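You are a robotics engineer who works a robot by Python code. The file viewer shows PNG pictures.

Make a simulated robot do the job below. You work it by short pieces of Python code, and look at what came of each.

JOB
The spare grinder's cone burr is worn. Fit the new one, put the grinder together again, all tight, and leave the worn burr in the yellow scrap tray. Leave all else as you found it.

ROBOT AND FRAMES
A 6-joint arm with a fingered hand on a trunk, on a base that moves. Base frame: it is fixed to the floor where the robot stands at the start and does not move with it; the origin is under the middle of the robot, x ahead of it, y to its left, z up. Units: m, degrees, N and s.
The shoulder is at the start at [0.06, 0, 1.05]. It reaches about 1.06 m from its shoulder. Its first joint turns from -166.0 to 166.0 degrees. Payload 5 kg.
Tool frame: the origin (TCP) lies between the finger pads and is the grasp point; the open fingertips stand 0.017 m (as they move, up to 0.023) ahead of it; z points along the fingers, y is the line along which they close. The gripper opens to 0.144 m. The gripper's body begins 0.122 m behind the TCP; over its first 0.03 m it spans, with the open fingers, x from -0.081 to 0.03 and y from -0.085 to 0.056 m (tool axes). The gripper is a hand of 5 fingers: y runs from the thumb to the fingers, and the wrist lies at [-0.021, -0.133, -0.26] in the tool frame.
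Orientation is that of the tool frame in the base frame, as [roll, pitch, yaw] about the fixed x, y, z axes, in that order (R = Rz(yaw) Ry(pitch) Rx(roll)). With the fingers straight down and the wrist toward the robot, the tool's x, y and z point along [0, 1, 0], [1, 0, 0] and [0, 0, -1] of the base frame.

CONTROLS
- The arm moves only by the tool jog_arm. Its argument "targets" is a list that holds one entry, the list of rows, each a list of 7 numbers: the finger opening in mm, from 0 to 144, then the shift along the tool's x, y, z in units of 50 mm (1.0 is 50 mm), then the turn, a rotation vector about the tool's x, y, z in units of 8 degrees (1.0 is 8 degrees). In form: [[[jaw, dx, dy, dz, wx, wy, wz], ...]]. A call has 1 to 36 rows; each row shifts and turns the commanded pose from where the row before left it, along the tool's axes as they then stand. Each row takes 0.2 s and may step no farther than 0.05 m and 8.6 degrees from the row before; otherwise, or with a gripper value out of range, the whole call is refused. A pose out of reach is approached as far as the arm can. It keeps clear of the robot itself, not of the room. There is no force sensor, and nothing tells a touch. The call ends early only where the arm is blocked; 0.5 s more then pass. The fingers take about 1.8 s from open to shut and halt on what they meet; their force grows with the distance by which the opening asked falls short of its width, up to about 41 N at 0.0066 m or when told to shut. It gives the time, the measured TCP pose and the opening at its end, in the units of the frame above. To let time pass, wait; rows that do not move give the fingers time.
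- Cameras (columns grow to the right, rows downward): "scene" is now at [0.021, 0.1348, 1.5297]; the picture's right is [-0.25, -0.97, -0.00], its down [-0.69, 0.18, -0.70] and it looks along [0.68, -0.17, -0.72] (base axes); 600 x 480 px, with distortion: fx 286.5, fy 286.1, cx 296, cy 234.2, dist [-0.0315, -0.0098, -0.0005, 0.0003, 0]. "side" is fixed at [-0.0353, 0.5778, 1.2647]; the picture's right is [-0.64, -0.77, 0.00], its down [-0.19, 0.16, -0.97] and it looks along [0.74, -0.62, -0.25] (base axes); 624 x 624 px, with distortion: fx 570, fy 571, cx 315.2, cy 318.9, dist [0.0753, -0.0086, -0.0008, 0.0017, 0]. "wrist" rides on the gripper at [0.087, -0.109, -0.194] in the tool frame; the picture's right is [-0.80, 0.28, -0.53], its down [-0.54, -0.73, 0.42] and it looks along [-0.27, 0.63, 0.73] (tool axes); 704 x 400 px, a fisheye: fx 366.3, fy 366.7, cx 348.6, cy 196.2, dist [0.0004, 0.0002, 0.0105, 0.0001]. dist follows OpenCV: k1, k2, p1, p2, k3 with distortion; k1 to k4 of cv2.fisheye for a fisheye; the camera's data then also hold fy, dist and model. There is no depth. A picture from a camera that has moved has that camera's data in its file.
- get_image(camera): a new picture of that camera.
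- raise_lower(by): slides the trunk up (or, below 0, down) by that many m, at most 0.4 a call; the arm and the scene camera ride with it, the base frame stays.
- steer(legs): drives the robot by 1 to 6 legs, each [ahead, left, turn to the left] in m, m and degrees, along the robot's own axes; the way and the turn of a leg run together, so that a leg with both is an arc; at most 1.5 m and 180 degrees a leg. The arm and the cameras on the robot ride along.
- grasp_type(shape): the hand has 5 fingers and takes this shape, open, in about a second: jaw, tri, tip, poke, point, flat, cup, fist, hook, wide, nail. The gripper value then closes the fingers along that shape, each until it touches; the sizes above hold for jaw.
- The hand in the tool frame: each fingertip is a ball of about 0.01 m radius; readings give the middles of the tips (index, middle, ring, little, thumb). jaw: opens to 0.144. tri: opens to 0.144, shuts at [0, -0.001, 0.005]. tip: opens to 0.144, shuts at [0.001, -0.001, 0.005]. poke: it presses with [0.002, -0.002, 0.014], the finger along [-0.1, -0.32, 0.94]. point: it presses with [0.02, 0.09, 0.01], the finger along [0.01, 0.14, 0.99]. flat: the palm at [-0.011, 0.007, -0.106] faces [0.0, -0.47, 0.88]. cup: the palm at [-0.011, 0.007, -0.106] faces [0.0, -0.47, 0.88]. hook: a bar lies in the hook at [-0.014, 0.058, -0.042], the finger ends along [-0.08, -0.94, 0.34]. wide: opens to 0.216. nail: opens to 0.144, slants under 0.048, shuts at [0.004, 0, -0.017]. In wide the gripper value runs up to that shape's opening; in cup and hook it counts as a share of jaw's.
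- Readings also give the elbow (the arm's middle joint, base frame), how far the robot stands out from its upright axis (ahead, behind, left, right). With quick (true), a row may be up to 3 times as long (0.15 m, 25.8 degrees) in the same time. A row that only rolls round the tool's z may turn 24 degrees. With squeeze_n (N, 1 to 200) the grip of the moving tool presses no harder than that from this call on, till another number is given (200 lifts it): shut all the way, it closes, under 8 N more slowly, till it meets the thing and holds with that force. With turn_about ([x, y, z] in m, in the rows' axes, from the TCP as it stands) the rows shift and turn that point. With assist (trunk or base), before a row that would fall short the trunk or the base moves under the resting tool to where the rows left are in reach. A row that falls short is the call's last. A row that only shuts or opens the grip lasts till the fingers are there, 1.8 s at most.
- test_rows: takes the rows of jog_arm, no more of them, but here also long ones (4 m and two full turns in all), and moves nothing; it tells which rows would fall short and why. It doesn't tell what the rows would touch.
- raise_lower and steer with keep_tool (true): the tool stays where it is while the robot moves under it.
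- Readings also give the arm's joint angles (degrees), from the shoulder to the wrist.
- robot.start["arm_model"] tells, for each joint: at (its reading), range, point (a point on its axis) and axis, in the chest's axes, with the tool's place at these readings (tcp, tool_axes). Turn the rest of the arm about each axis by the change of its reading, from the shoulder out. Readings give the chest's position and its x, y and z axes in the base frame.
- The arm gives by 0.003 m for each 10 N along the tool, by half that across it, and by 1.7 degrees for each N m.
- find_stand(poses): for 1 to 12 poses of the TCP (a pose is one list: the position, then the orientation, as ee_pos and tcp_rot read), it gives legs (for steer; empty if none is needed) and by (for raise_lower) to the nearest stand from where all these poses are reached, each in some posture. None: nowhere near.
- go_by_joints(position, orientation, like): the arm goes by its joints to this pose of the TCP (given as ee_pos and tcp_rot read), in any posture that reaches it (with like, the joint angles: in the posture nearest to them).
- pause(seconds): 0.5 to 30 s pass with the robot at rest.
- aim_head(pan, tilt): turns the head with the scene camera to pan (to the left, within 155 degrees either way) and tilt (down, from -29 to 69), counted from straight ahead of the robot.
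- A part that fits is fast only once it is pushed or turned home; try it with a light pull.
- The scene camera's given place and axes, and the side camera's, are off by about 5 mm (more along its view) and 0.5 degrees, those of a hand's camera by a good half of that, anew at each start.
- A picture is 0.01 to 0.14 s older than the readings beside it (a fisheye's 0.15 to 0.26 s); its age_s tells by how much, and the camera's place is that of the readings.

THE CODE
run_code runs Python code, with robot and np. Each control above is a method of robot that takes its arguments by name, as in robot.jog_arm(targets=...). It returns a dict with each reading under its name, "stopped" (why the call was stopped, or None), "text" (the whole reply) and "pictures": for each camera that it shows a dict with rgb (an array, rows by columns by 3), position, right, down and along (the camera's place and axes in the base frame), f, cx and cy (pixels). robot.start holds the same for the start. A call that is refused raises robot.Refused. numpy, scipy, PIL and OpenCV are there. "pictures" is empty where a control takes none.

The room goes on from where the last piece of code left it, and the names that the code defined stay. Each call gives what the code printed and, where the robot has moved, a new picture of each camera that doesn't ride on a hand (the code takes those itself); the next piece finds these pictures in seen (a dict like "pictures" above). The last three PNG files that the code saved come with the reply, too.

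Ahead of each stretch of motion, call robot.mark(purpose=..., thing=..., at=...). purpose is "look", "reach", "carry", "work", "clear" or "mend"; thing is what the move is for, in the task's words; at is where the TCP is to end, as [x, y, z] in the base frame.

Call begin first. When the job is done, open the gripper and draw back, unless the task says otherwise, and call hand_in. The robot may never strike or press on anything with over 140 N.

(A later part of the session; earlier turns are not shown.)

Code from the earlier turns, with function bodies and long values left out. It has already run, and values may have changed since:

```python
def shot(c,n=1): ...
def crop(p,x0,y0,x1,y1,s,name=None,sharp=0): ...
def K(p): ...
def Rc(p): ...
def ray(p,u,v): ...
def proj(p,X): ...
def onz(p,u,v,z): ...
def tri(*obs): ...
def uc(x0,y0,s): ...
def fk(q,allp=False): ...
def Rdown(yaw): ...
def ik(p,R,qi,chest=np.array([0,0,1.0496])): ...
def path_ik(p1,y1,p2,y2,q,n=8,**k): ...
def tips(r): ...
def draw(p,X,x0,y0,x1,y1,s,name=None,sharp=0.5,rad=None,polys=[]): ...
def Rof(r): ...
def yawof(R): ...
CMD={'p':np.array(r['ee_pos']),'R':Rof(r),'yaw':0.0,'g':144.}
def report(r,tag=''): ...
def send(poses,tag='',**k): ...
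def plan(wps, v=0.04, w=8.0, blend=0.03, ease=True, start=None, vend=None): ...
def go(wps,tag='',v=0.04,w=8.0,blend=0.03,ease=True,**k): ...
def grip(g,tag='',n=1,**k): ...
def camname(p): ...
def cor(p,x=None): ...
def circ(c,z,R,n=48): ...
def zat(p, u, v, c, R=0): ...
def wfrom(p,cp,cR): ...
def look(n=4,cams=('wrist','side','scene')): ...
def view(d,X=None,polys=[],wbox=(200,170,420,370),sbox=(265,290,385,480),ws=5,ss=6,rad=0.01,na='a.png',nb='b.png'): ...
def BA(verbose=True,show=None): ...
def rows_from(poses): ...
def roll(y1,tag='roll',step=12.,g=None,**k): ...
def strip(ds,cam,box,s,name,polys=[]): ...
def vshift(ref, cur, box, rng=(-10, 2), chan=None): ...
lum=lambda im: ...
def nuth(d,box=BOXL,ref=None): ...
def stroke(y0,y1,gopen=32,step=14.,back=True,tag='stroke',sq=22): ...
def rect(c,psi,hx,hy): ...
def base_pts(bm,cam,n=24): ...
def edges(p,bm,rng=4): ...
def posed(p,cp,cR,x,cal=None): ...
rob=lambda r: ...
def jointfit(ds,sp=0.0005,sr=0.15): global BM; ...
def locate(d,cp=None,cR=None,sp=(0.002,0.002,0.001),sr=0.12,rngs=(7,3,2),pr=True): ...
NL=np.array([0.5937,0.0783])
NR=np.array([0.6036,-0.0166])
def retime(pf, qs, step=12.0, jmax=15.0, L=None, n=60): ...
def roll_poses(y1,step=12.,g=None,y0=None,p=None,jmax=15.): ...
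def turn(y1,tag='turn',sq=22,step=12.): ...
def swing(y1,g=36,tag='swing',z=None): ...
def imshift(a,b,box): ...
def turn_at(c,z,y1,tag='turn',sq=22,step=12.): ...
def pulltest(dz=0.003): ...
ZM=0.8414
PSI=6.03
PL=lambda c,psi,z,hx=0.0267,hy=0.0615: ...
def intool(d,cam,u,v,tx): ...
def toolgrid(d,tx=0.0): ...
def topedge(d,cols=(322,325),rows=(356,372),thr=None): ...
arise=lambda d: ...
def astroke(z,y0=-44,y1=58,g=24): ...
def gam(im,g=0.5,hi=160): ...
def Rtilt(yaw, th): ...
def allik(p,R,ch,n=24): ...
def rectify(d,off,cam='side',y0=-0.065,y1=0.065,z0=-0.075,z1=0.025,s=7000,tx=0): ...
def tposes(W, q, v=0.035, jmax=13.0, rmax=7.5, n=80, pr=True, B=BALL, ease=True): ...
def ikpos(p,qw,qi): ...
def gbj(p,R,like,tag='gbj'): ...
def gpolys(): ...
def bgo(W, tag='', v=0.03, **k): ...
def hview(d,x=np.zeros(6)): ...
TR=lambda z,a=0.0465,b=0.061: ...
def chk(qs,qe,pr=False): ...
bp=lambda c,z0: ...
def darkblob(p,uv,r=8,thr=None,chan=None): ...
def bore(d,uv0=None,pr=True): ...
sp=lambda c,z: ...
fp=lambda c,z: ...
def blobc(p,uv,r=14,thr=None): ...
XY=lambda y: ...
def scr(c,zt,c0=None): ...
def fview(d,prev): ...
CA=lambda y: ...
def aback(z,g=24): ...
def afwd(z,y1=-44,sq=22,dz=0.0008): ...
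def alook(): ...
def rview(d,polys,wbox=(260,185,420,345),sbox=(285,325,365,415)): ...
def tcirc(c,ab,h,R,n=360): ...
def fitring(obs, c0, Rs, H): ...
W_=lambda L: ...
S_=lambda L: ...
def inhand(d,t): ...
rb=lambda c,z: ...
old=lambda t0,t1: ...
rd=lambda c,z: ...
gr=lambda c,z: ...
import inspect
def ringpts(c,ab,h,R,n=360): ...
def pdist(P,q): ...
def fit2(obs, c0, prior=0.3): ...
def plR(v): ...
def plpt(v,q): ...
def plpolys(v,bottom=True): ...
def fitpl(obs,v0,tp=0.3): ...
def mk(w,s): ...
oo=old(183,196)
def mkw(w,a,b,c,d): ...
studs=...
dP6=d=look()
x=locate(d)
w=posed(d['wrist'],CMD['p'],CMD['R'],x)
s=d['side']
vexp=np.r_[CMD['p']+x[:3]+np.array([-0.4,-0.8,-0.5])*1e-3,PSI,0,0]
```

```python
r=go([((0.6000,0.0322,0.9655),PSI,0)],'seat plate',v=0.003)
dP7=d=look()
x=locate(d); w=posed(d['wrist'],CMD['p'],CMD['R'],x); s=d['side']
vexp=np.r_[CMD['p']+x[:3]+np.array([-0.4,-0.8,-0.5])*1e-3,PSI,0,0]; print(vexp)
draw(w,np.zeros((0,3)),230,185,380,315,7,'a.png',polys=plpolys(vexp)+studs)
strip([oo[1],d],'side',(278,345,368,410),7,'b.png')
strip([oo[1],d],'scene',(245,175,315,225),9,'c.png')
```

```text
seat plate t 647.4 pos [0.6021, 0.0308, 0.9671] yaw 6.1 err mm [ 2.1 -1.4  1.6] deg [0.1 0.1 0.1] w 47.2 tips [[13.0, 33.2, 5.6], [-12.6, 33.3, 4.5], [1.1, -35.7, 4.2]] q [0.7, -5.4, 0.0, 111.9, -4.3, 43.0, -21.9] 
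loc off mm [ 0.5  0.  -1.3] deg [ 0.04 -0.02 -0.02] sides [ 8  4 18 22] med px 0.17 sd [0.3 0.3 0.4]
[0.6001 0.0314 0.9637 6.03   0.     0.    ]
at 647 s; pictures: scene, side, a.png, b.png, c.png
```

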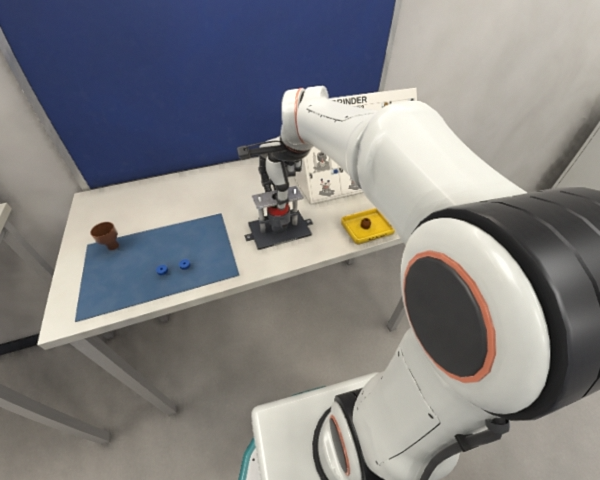

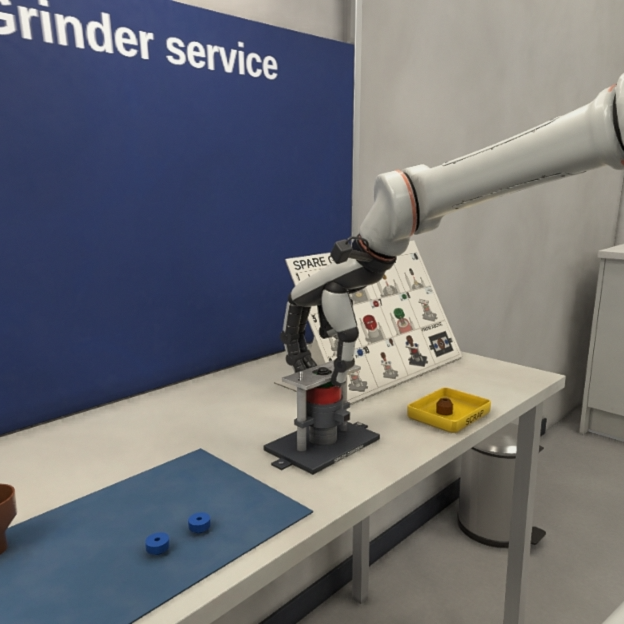

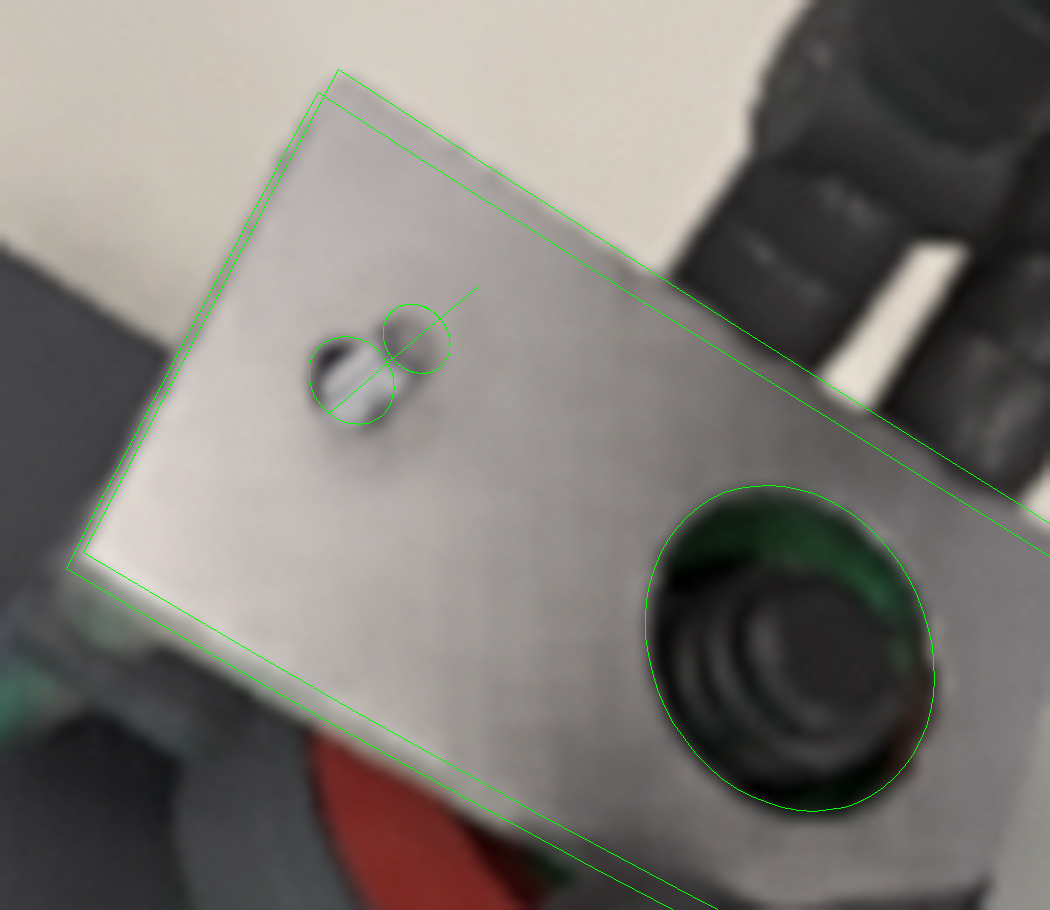

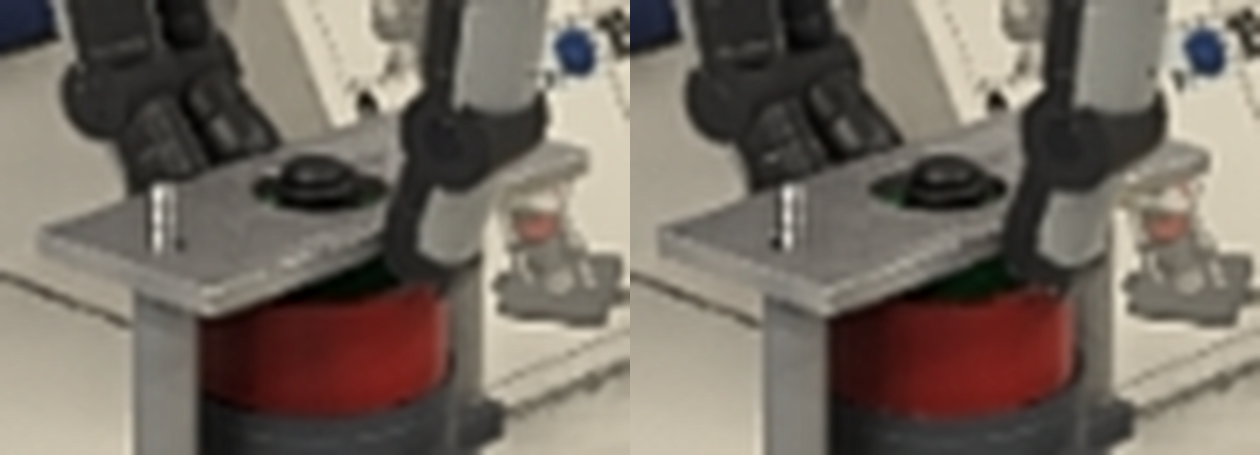

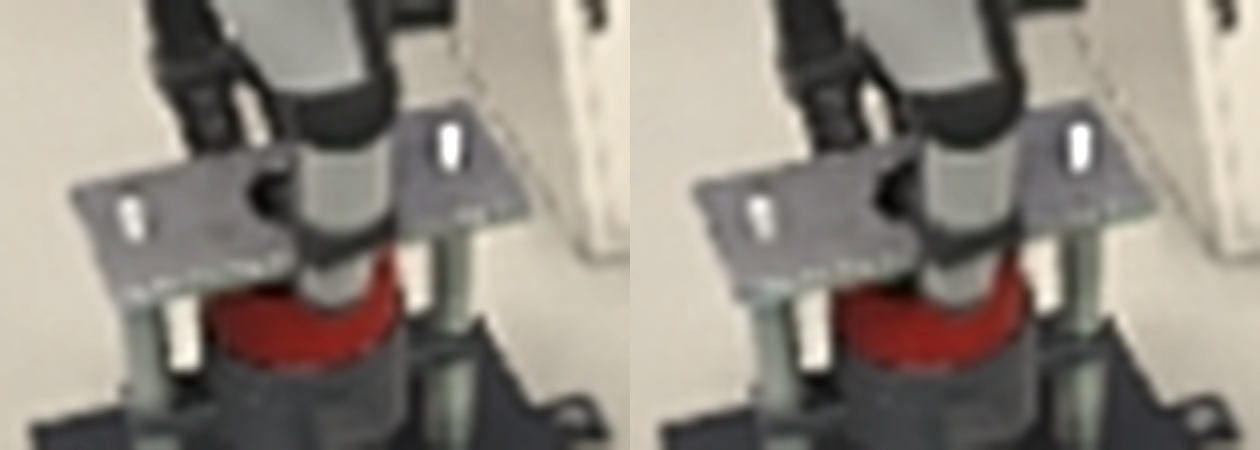

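```python
def nutp(c,zb,ab=(0,0),H=0.0151):
    c3=np.array([c[0],c[1],zb]); return [ringpts(c3,ab,0,0.0125,90),ringpts(c3,ab,H,0.0125,90),ringpts(c3,ab,H,0.0035,40)]
N1=np.array([0.5213,0.349]);N2=np.array([0.5251,0.2932])
draw(dP7['side'],np.zeros((0,3)),135,500,225,565,12,'a.png',polys=nutp(N1,ZM)+nutp(N2,ZM))
k=old(179,180)
print([q['r']['time_s'] for q in k])
k2=old(183,184)
strip([k2[0],dP7],'side',(135,500,225,565),7,'b.png')
```

```text
[179.6]
at 647 s; pictures: a.png, b.png
```

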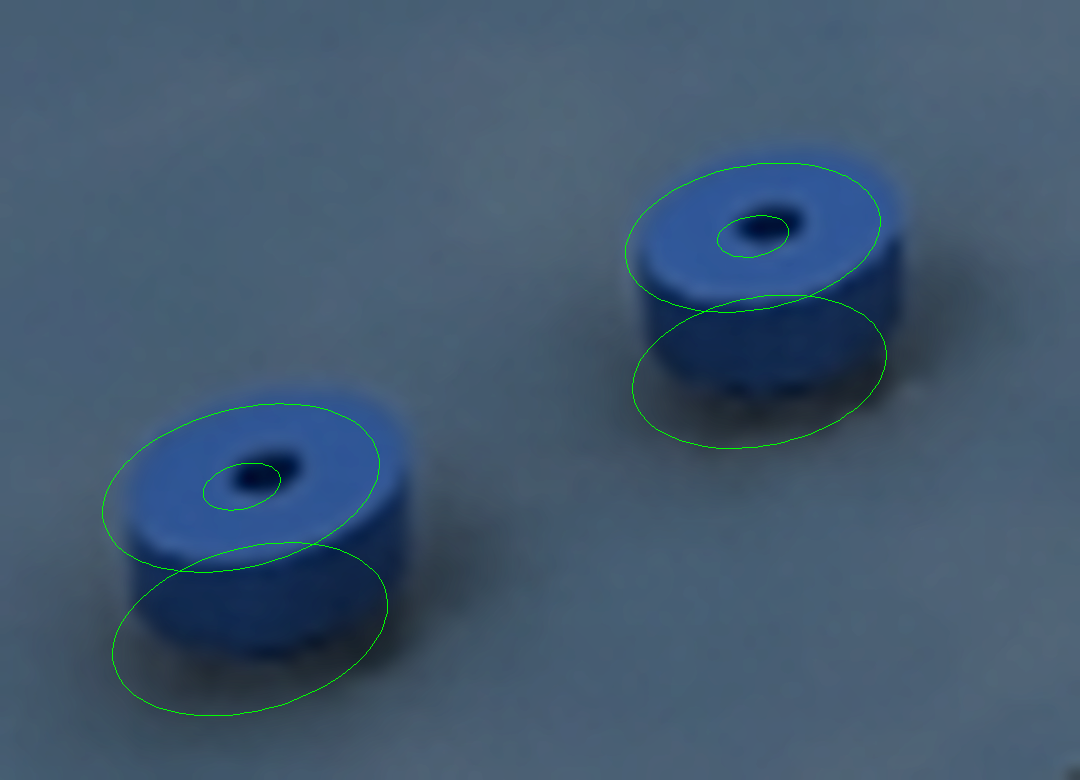

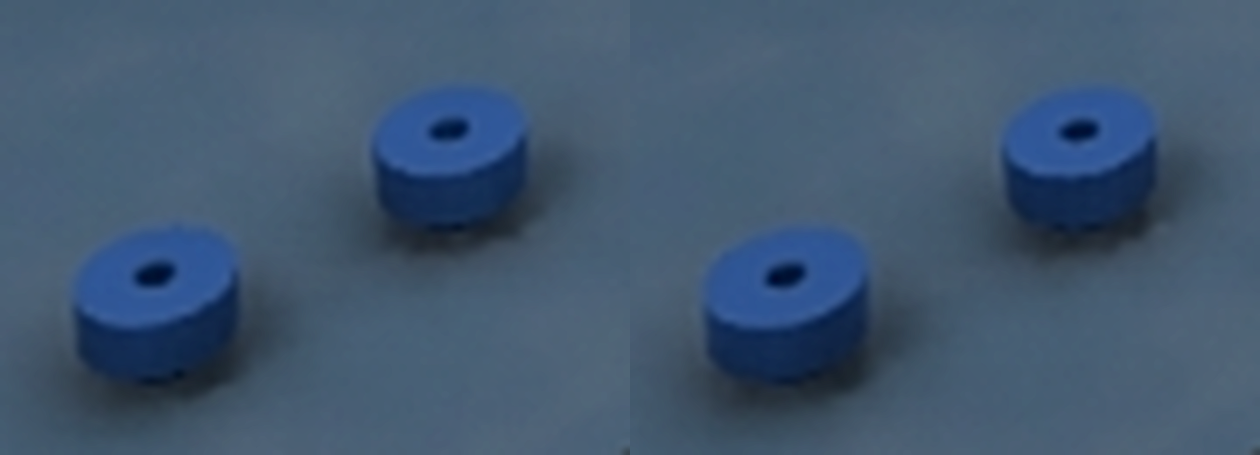

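```python
robot.mark(purpose="clear",thing="plate",at=[0.6,0.0322,1.01])
r=grip(72,'open')
robot.mark(purpose="reach",thing="left blue nut",at=[0.5213,0.349,0.860])
r=go([((0.6000,0.0322,1.025),PSI,72),((0.56,0.20,1.01),PSI,44),((0.5213,0.349,0.93),PSI,40),((0.5213,0.349,0.885),PSI,40)],'to N1')
dN1=d=look()
w=posed(d['wrist'],CMD['p'],CMD['R'],np.zeros(6)); s=d['side']
draw(w,np.zeros((0,3)),260,185,420,345,7,'a.png',polys=nutp(N1,ZM)+nutp(N2,ZM))
k3=old(179,180)[0]
strip([k3,d],'side',(278,345,368,410),7,'b.png')
```

```text
open t 649.1 pos [0.6016, 0.0306, 0.9666] yaw 6.1 err mm [ 1.6 -1.6  1.1] deg [-0.   0.1  0.1] w 71.7 tips [[12.1, 45.8, 5.0], [-12.9, 46.2, 6.3], [0.3, -47.0, 4.5]] q [0.7, -5.5, 0.0, 112.0, -4.4, 42.9, -21.8] 
to N1 t 652.3 pos [0.5225, 0.3508, 0.8842] yaw 6.1 err mm [ 1.2  1.8 -0.8] deg [-0.   0.1  0.1] w 38.8 tips [[12.5, 29.5, 5.5], [-12.6, 29.6, 6.0], [0.0, -31.6, 4.1]] q [-43.5, 5.5, 0.0, 111.6, -47.9, 44.1, 50.4]
at 652 s; pictures: scene, side, a.png, b.png
```

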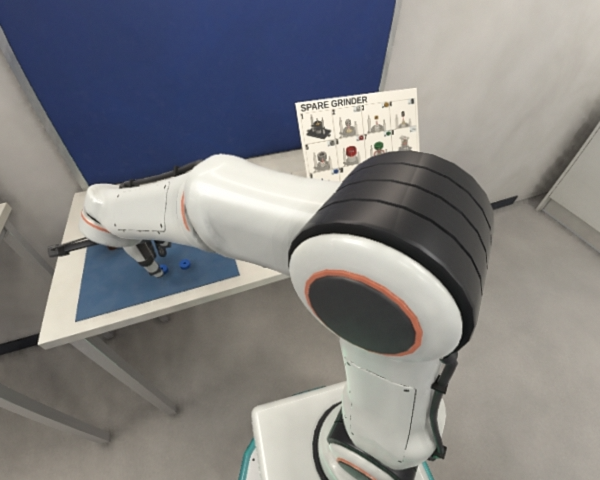

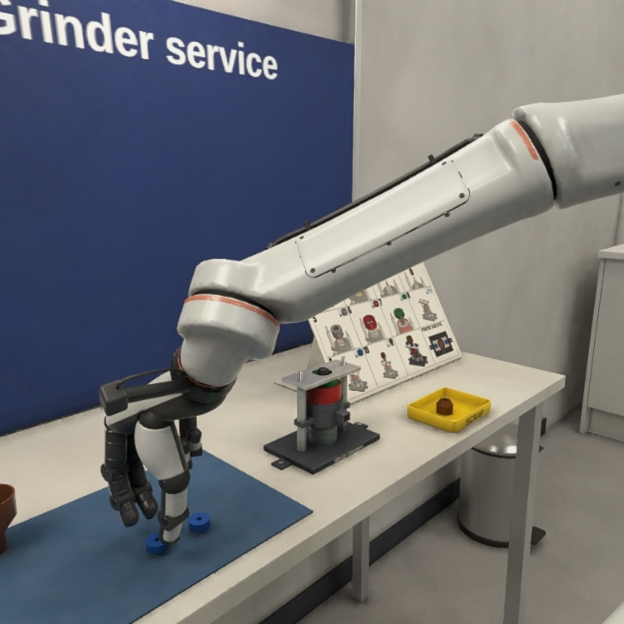

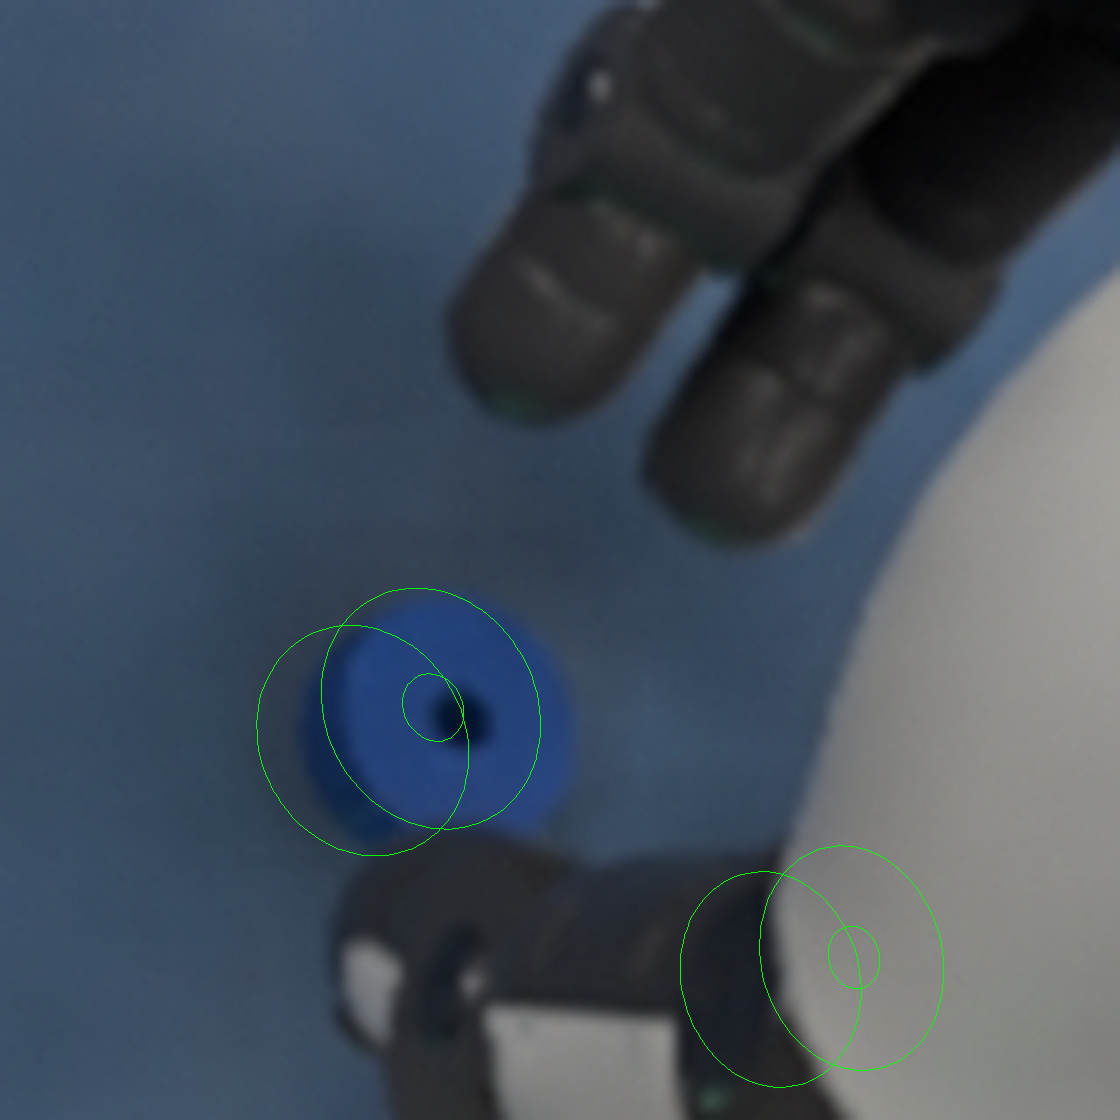

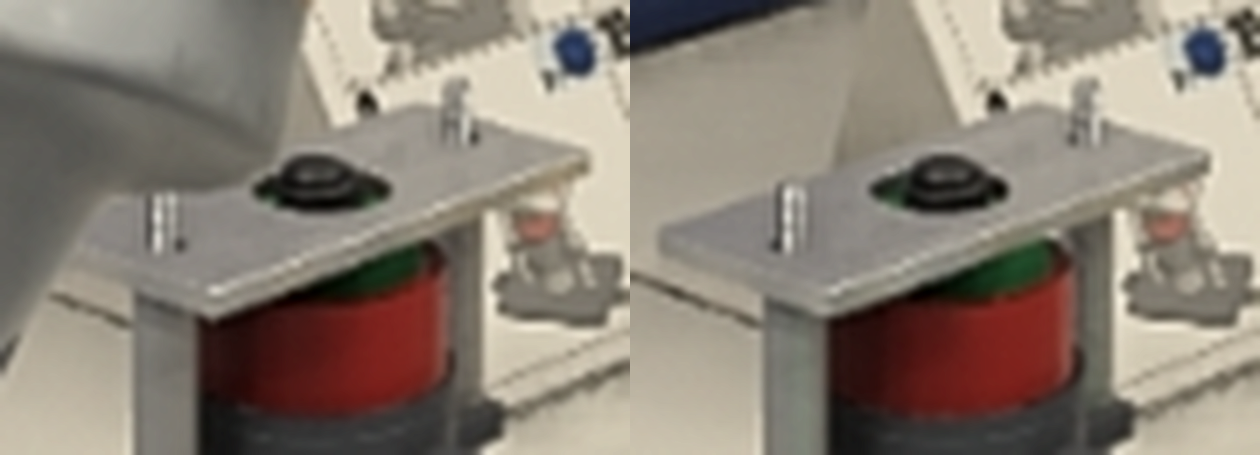

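```python
uw=uc(260,185,7)
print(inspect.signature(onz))
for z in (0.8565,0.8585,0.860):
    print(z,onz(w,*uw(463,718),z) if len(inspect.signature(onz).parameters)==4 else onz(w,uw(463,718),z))
ks=old(100,110)+old(170,180)
print([k['r']['time_s'] for k in ks],[list(k.keys()) for k in ks][:1])
ks=[k for k in ks if 'wrist' in k]
strip(ks[:4],'wrist',(290,225,390,325),4,'a.png')
strip(ks[4:],'wrist',(290,225,390,325),4,'b.png')
```

```text
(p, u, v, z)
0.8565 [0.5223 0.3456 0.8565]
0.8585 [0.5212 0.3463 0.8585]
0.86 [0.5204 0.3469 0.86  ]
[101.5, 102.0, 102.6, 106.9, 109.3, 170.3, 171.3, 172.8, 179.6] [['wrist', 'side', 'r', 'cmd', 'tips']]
at 652 s; pictures: a.png, b.png
```

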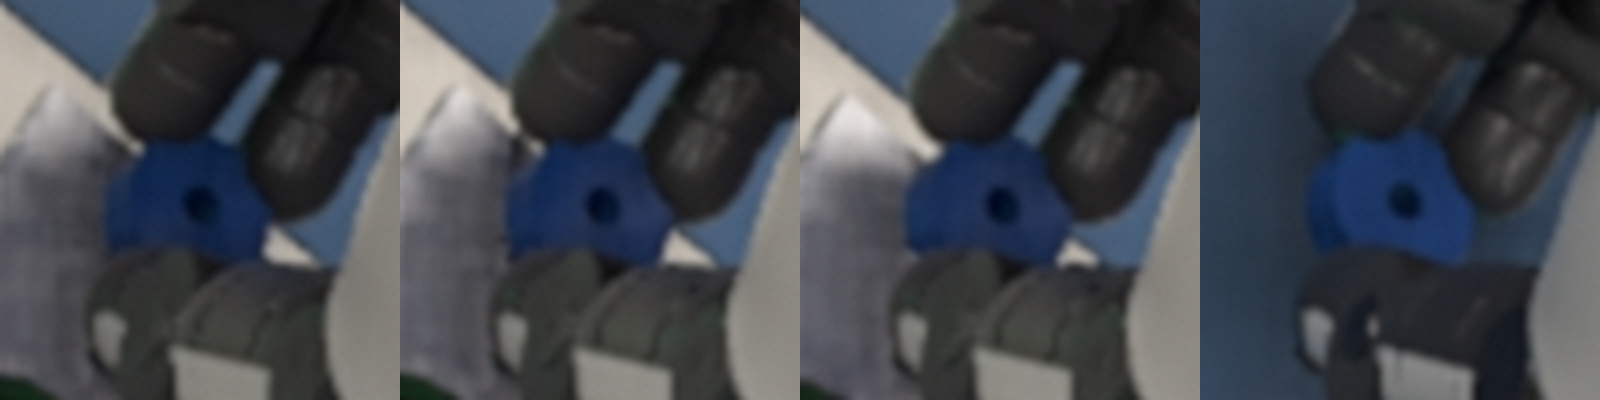

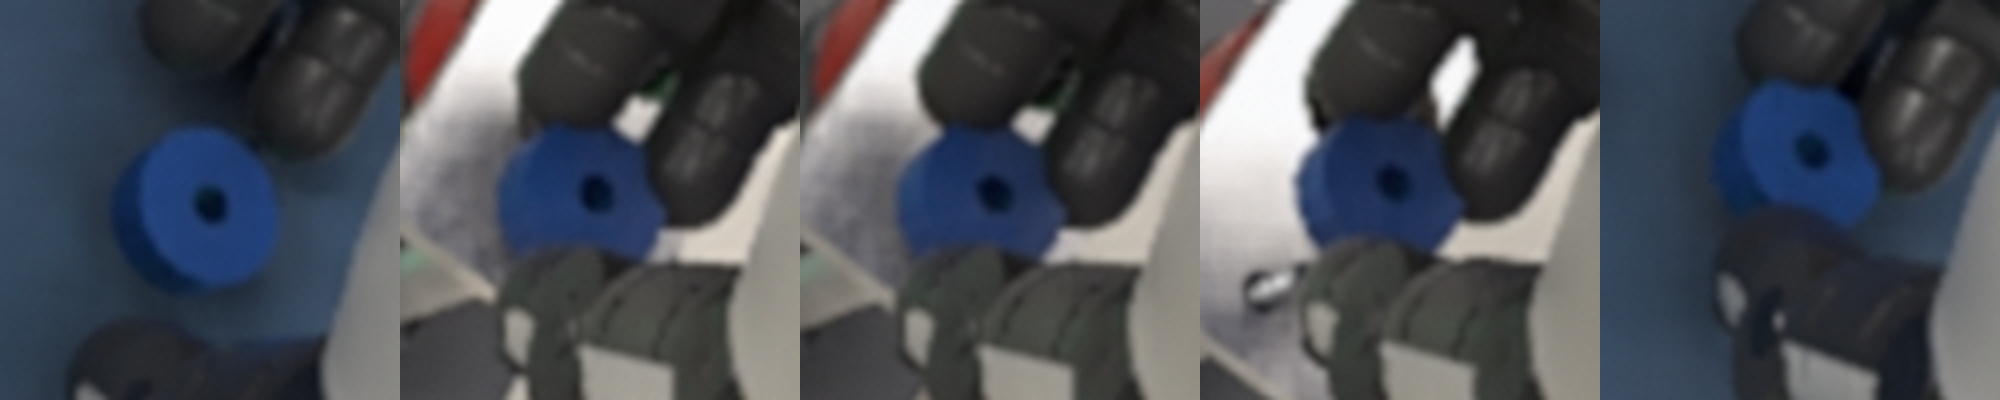

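```python
k=ks[3]; wk=posed(k['wrist'],k['cmd']['p'],k['cmd']['R'],np.zeros(6))
for dz in (0.001,0.002,0.003):
    print(dz,np.round((onz(wk,340.9,275.1,k['cmd']['p'][2]-dz)-k['cmd']['p'])*1e3,1))
r=go([((0.5215,0.3463,0.875),PSI,38),((0.5215,0.3463,0.8603),PSI,36)],'down',v=0.008,blend=0.004)
dN2=d=look(cams=('wrist','side'))
w=posed(d['wrist'],CMD['p'],CMD['R'],np.zeros(6)); s=d['side']
draw(w,np.zeros((0,3)),280,215,400,335,8,'a.png',polys=nutp(CMD['p'],ZM+0.0005))
crop(s,120,490,220,570,11,'b.png')
```

```text
0.001 [ 0.1  0.8 -1. ]
0.002 [ 0.6  0.4 -2. ]
0.003 [ 1.2 -0.1 -3. ]
down t 653.6 pos [0.524, 0.3468, 0.8604] yaw 6.1 err mm [2.5 0.5 0.1] deg [-0.   0.1  0.1] w 36.4 tips [[11.5, 28.0, 5.8], [-12.4, 27.7, 5.3], [-0.4, -28.9, 4.4]] q [-43.0, 6.8, 0.0, 113.7, -49.6, 40.7, 54.3]
at 654 s; pictures: scene, side, a.png, b.png
```

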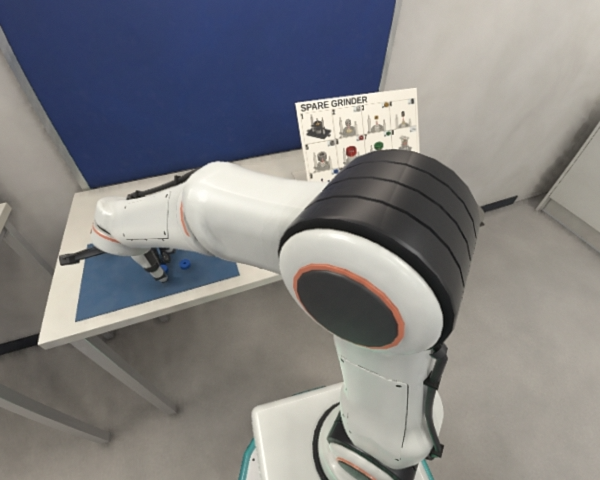

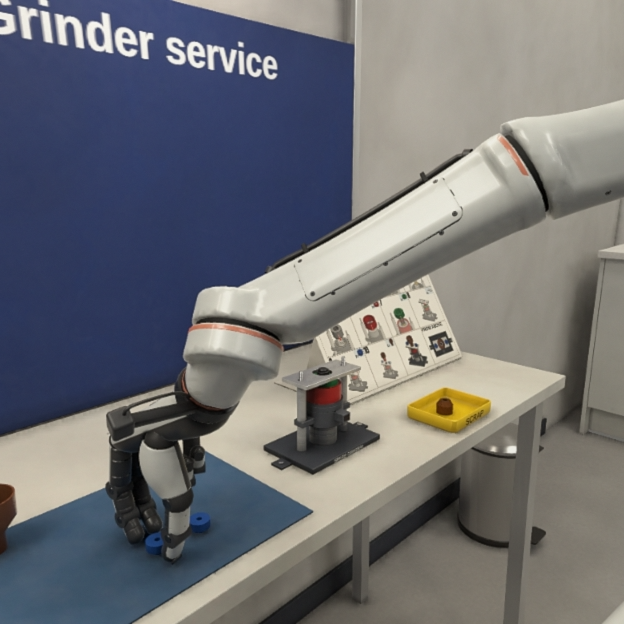

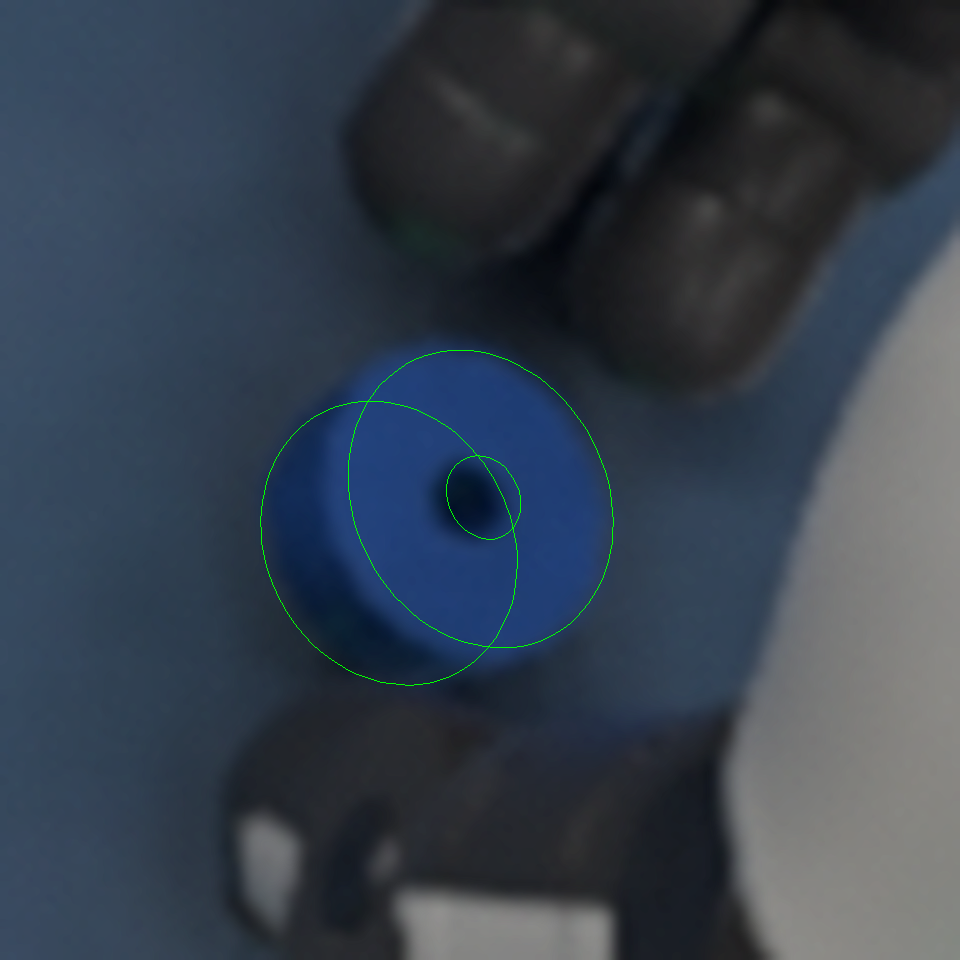

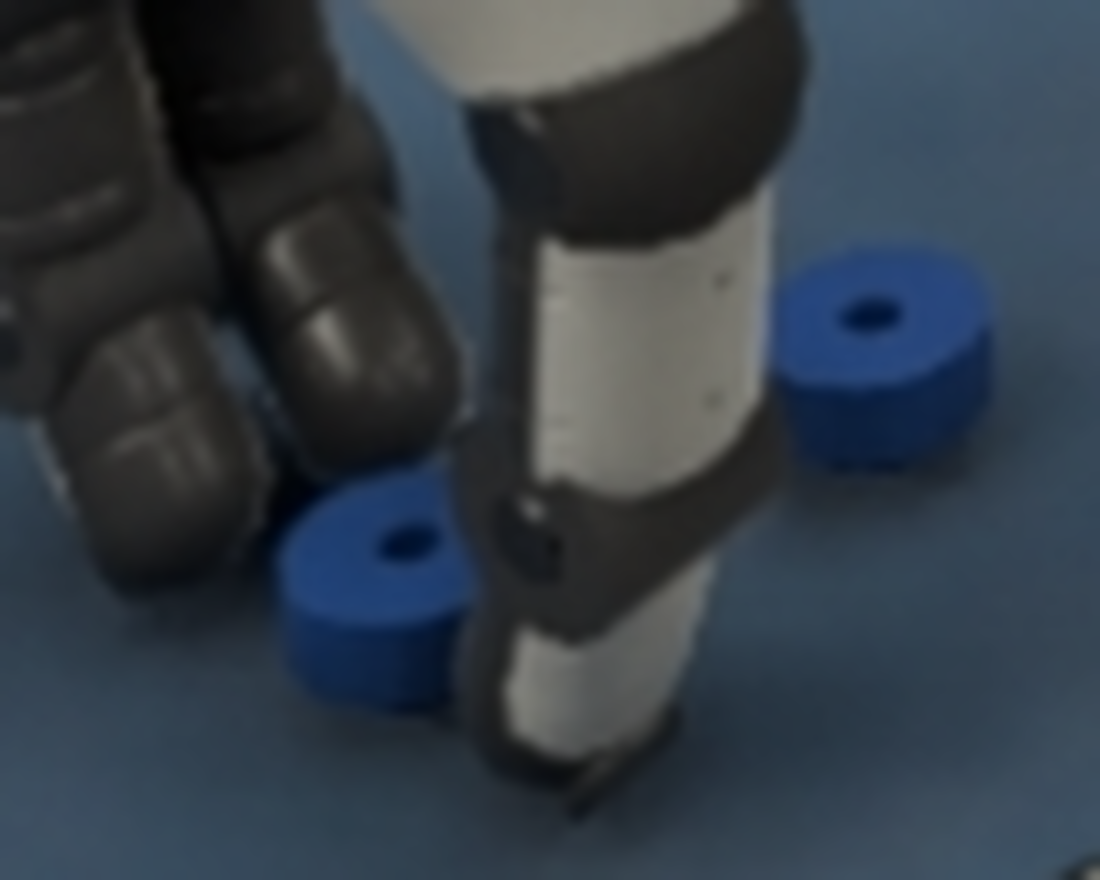

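```python
r=grip(0,'close',squeeze_n=18)
dN3=d=look(cams=('wrist','side'))
w=posed(d['wrist'],CMD['p'],CMD['R'],np.zeros(6)); s=d['side']
draw(w,np.zeros((0,3)),280,215,400,335,8,'a.png',polys=nutp(CMD['p'],ZM+0.0005))
crop(s,120,490,220,570,11,'b.png')
```

```text
close t 654.9 pos [0.5239, 0.3467, 0.8606] yaw 6.1 err mm [2.4 0.4 0.3] deg [-0.   0.1  0.1] w 17.3 tips [[12.8, 19.0, 6.1], [-12.7, 17.1, 4.9], [0.3, -18.8, 3.8]] q [-43.0, 6.7, 0.0, 113.7, -49.6, 40.7, 54.3]
at 655 s; pictures: scene, side, a.png, b.png
```

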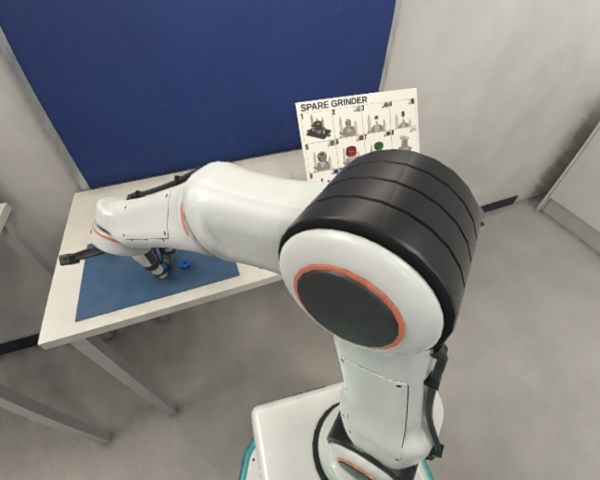

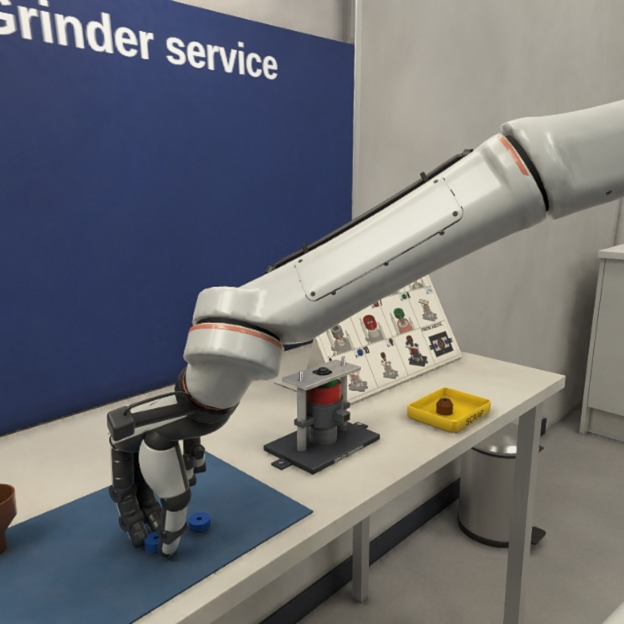

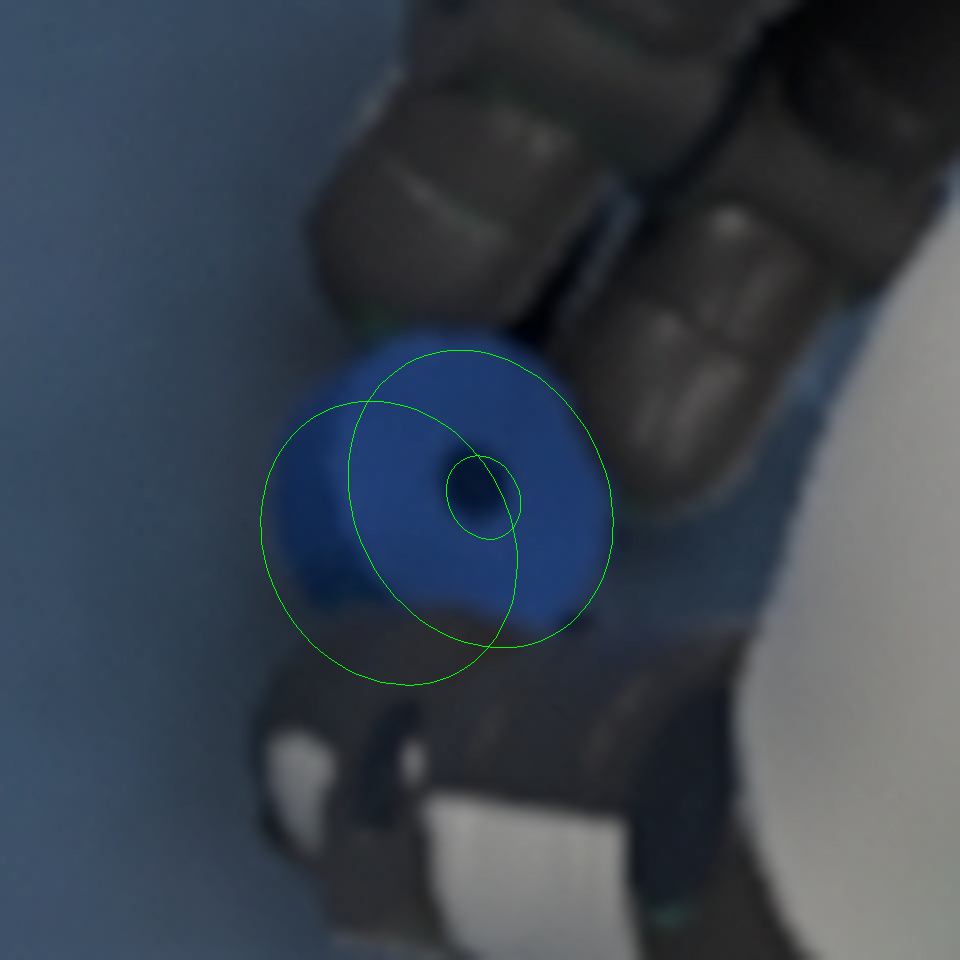

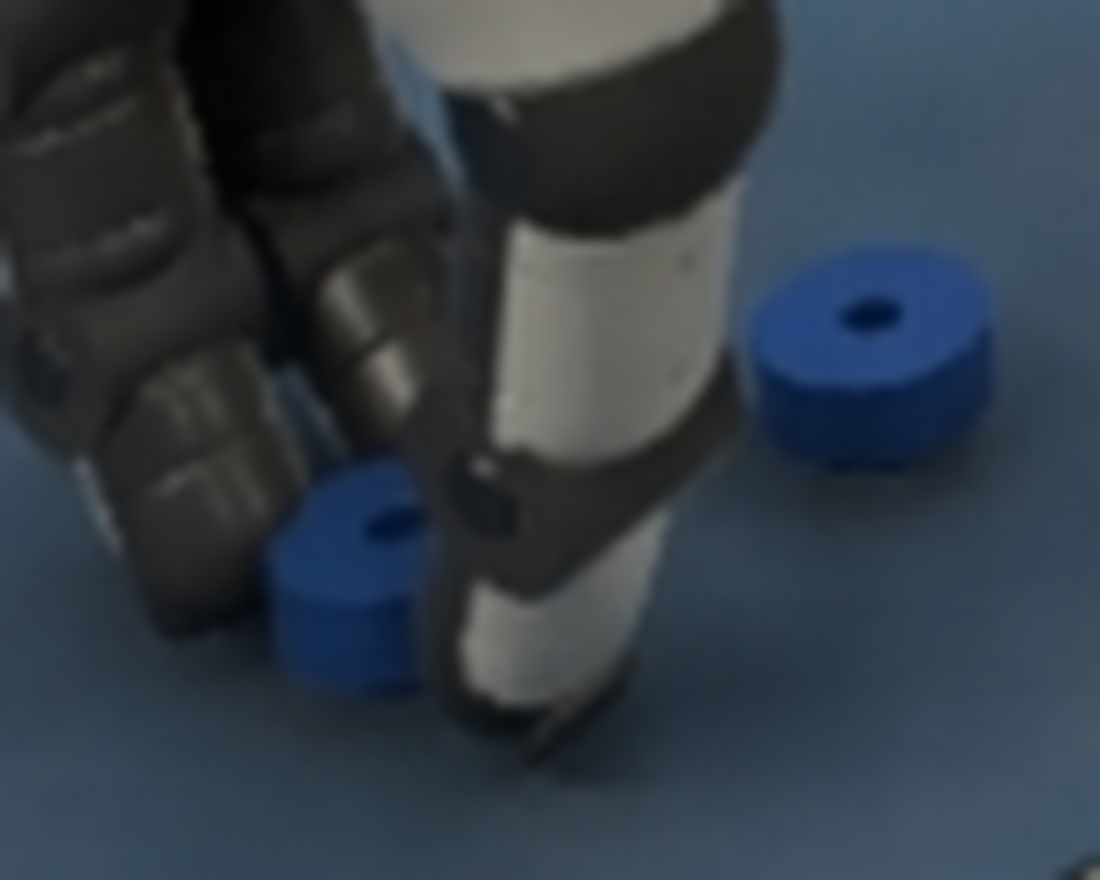

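```python
robot.mark(purpose="carry",thing="left blue nut",at=[NL[0],NL[1],0.985])
r=go([((0.5215,0.3463,0.90),PSI,0),((0.56,0.21,1.025),22,0),((NL[0],NL[1],1.025),48,0),((NL[0],NL[1],1.001),48,0)],'carry N1',v=0.035)
dN4=d=look()
x=locate(d); w=posed(d['wrist'],CMD['p'],CMD['R'],x); s=d['side']
zb=CMD['p'][2]-0.0185
studL=[np.array([[NL[0],NL[1],z] for z in np.linspace(0.9637,1.0,10)]),ringpts((NL[0],NL[1],0.9765),(0,0),0,0.003)]
draw(w,np.zeros((0,3)),280,215,400,335,8,'a.png',polys=nutp(NL,zb)+studL)
draw(s,np.zeros((0,3)),275,335,330,390,18,'b.png',polys=nutp(NL,zb)+studL)
crop(d['scene'],240,170,290,215,18,'c.png')
```

```text
carry N1 t 657.9 pos [0.5954, 0.0775, 1.0025] yaw 47.7 err mm [ 1.7 -0.8  1.5] deg [ 0.2  0.2 -0.3] w 15.0 tips [[11.2, 19.3, 6.5], [-12.7, 17.1, 4.9], [0.3, -18.8, 3.8]] q [4.6, 1.9, 0.0, 99.0, 14.4, 69.7, -83.8] 
loc off mm [-1.1  1.2 -0. ] deg [ 0.03  0.01 -0.08] sides [ 0  0 18 14] med px 0.15 sd [0.4 0.4 1. ]
at 658 s; pictures: scene, side, a.png, b.png, c.png
```

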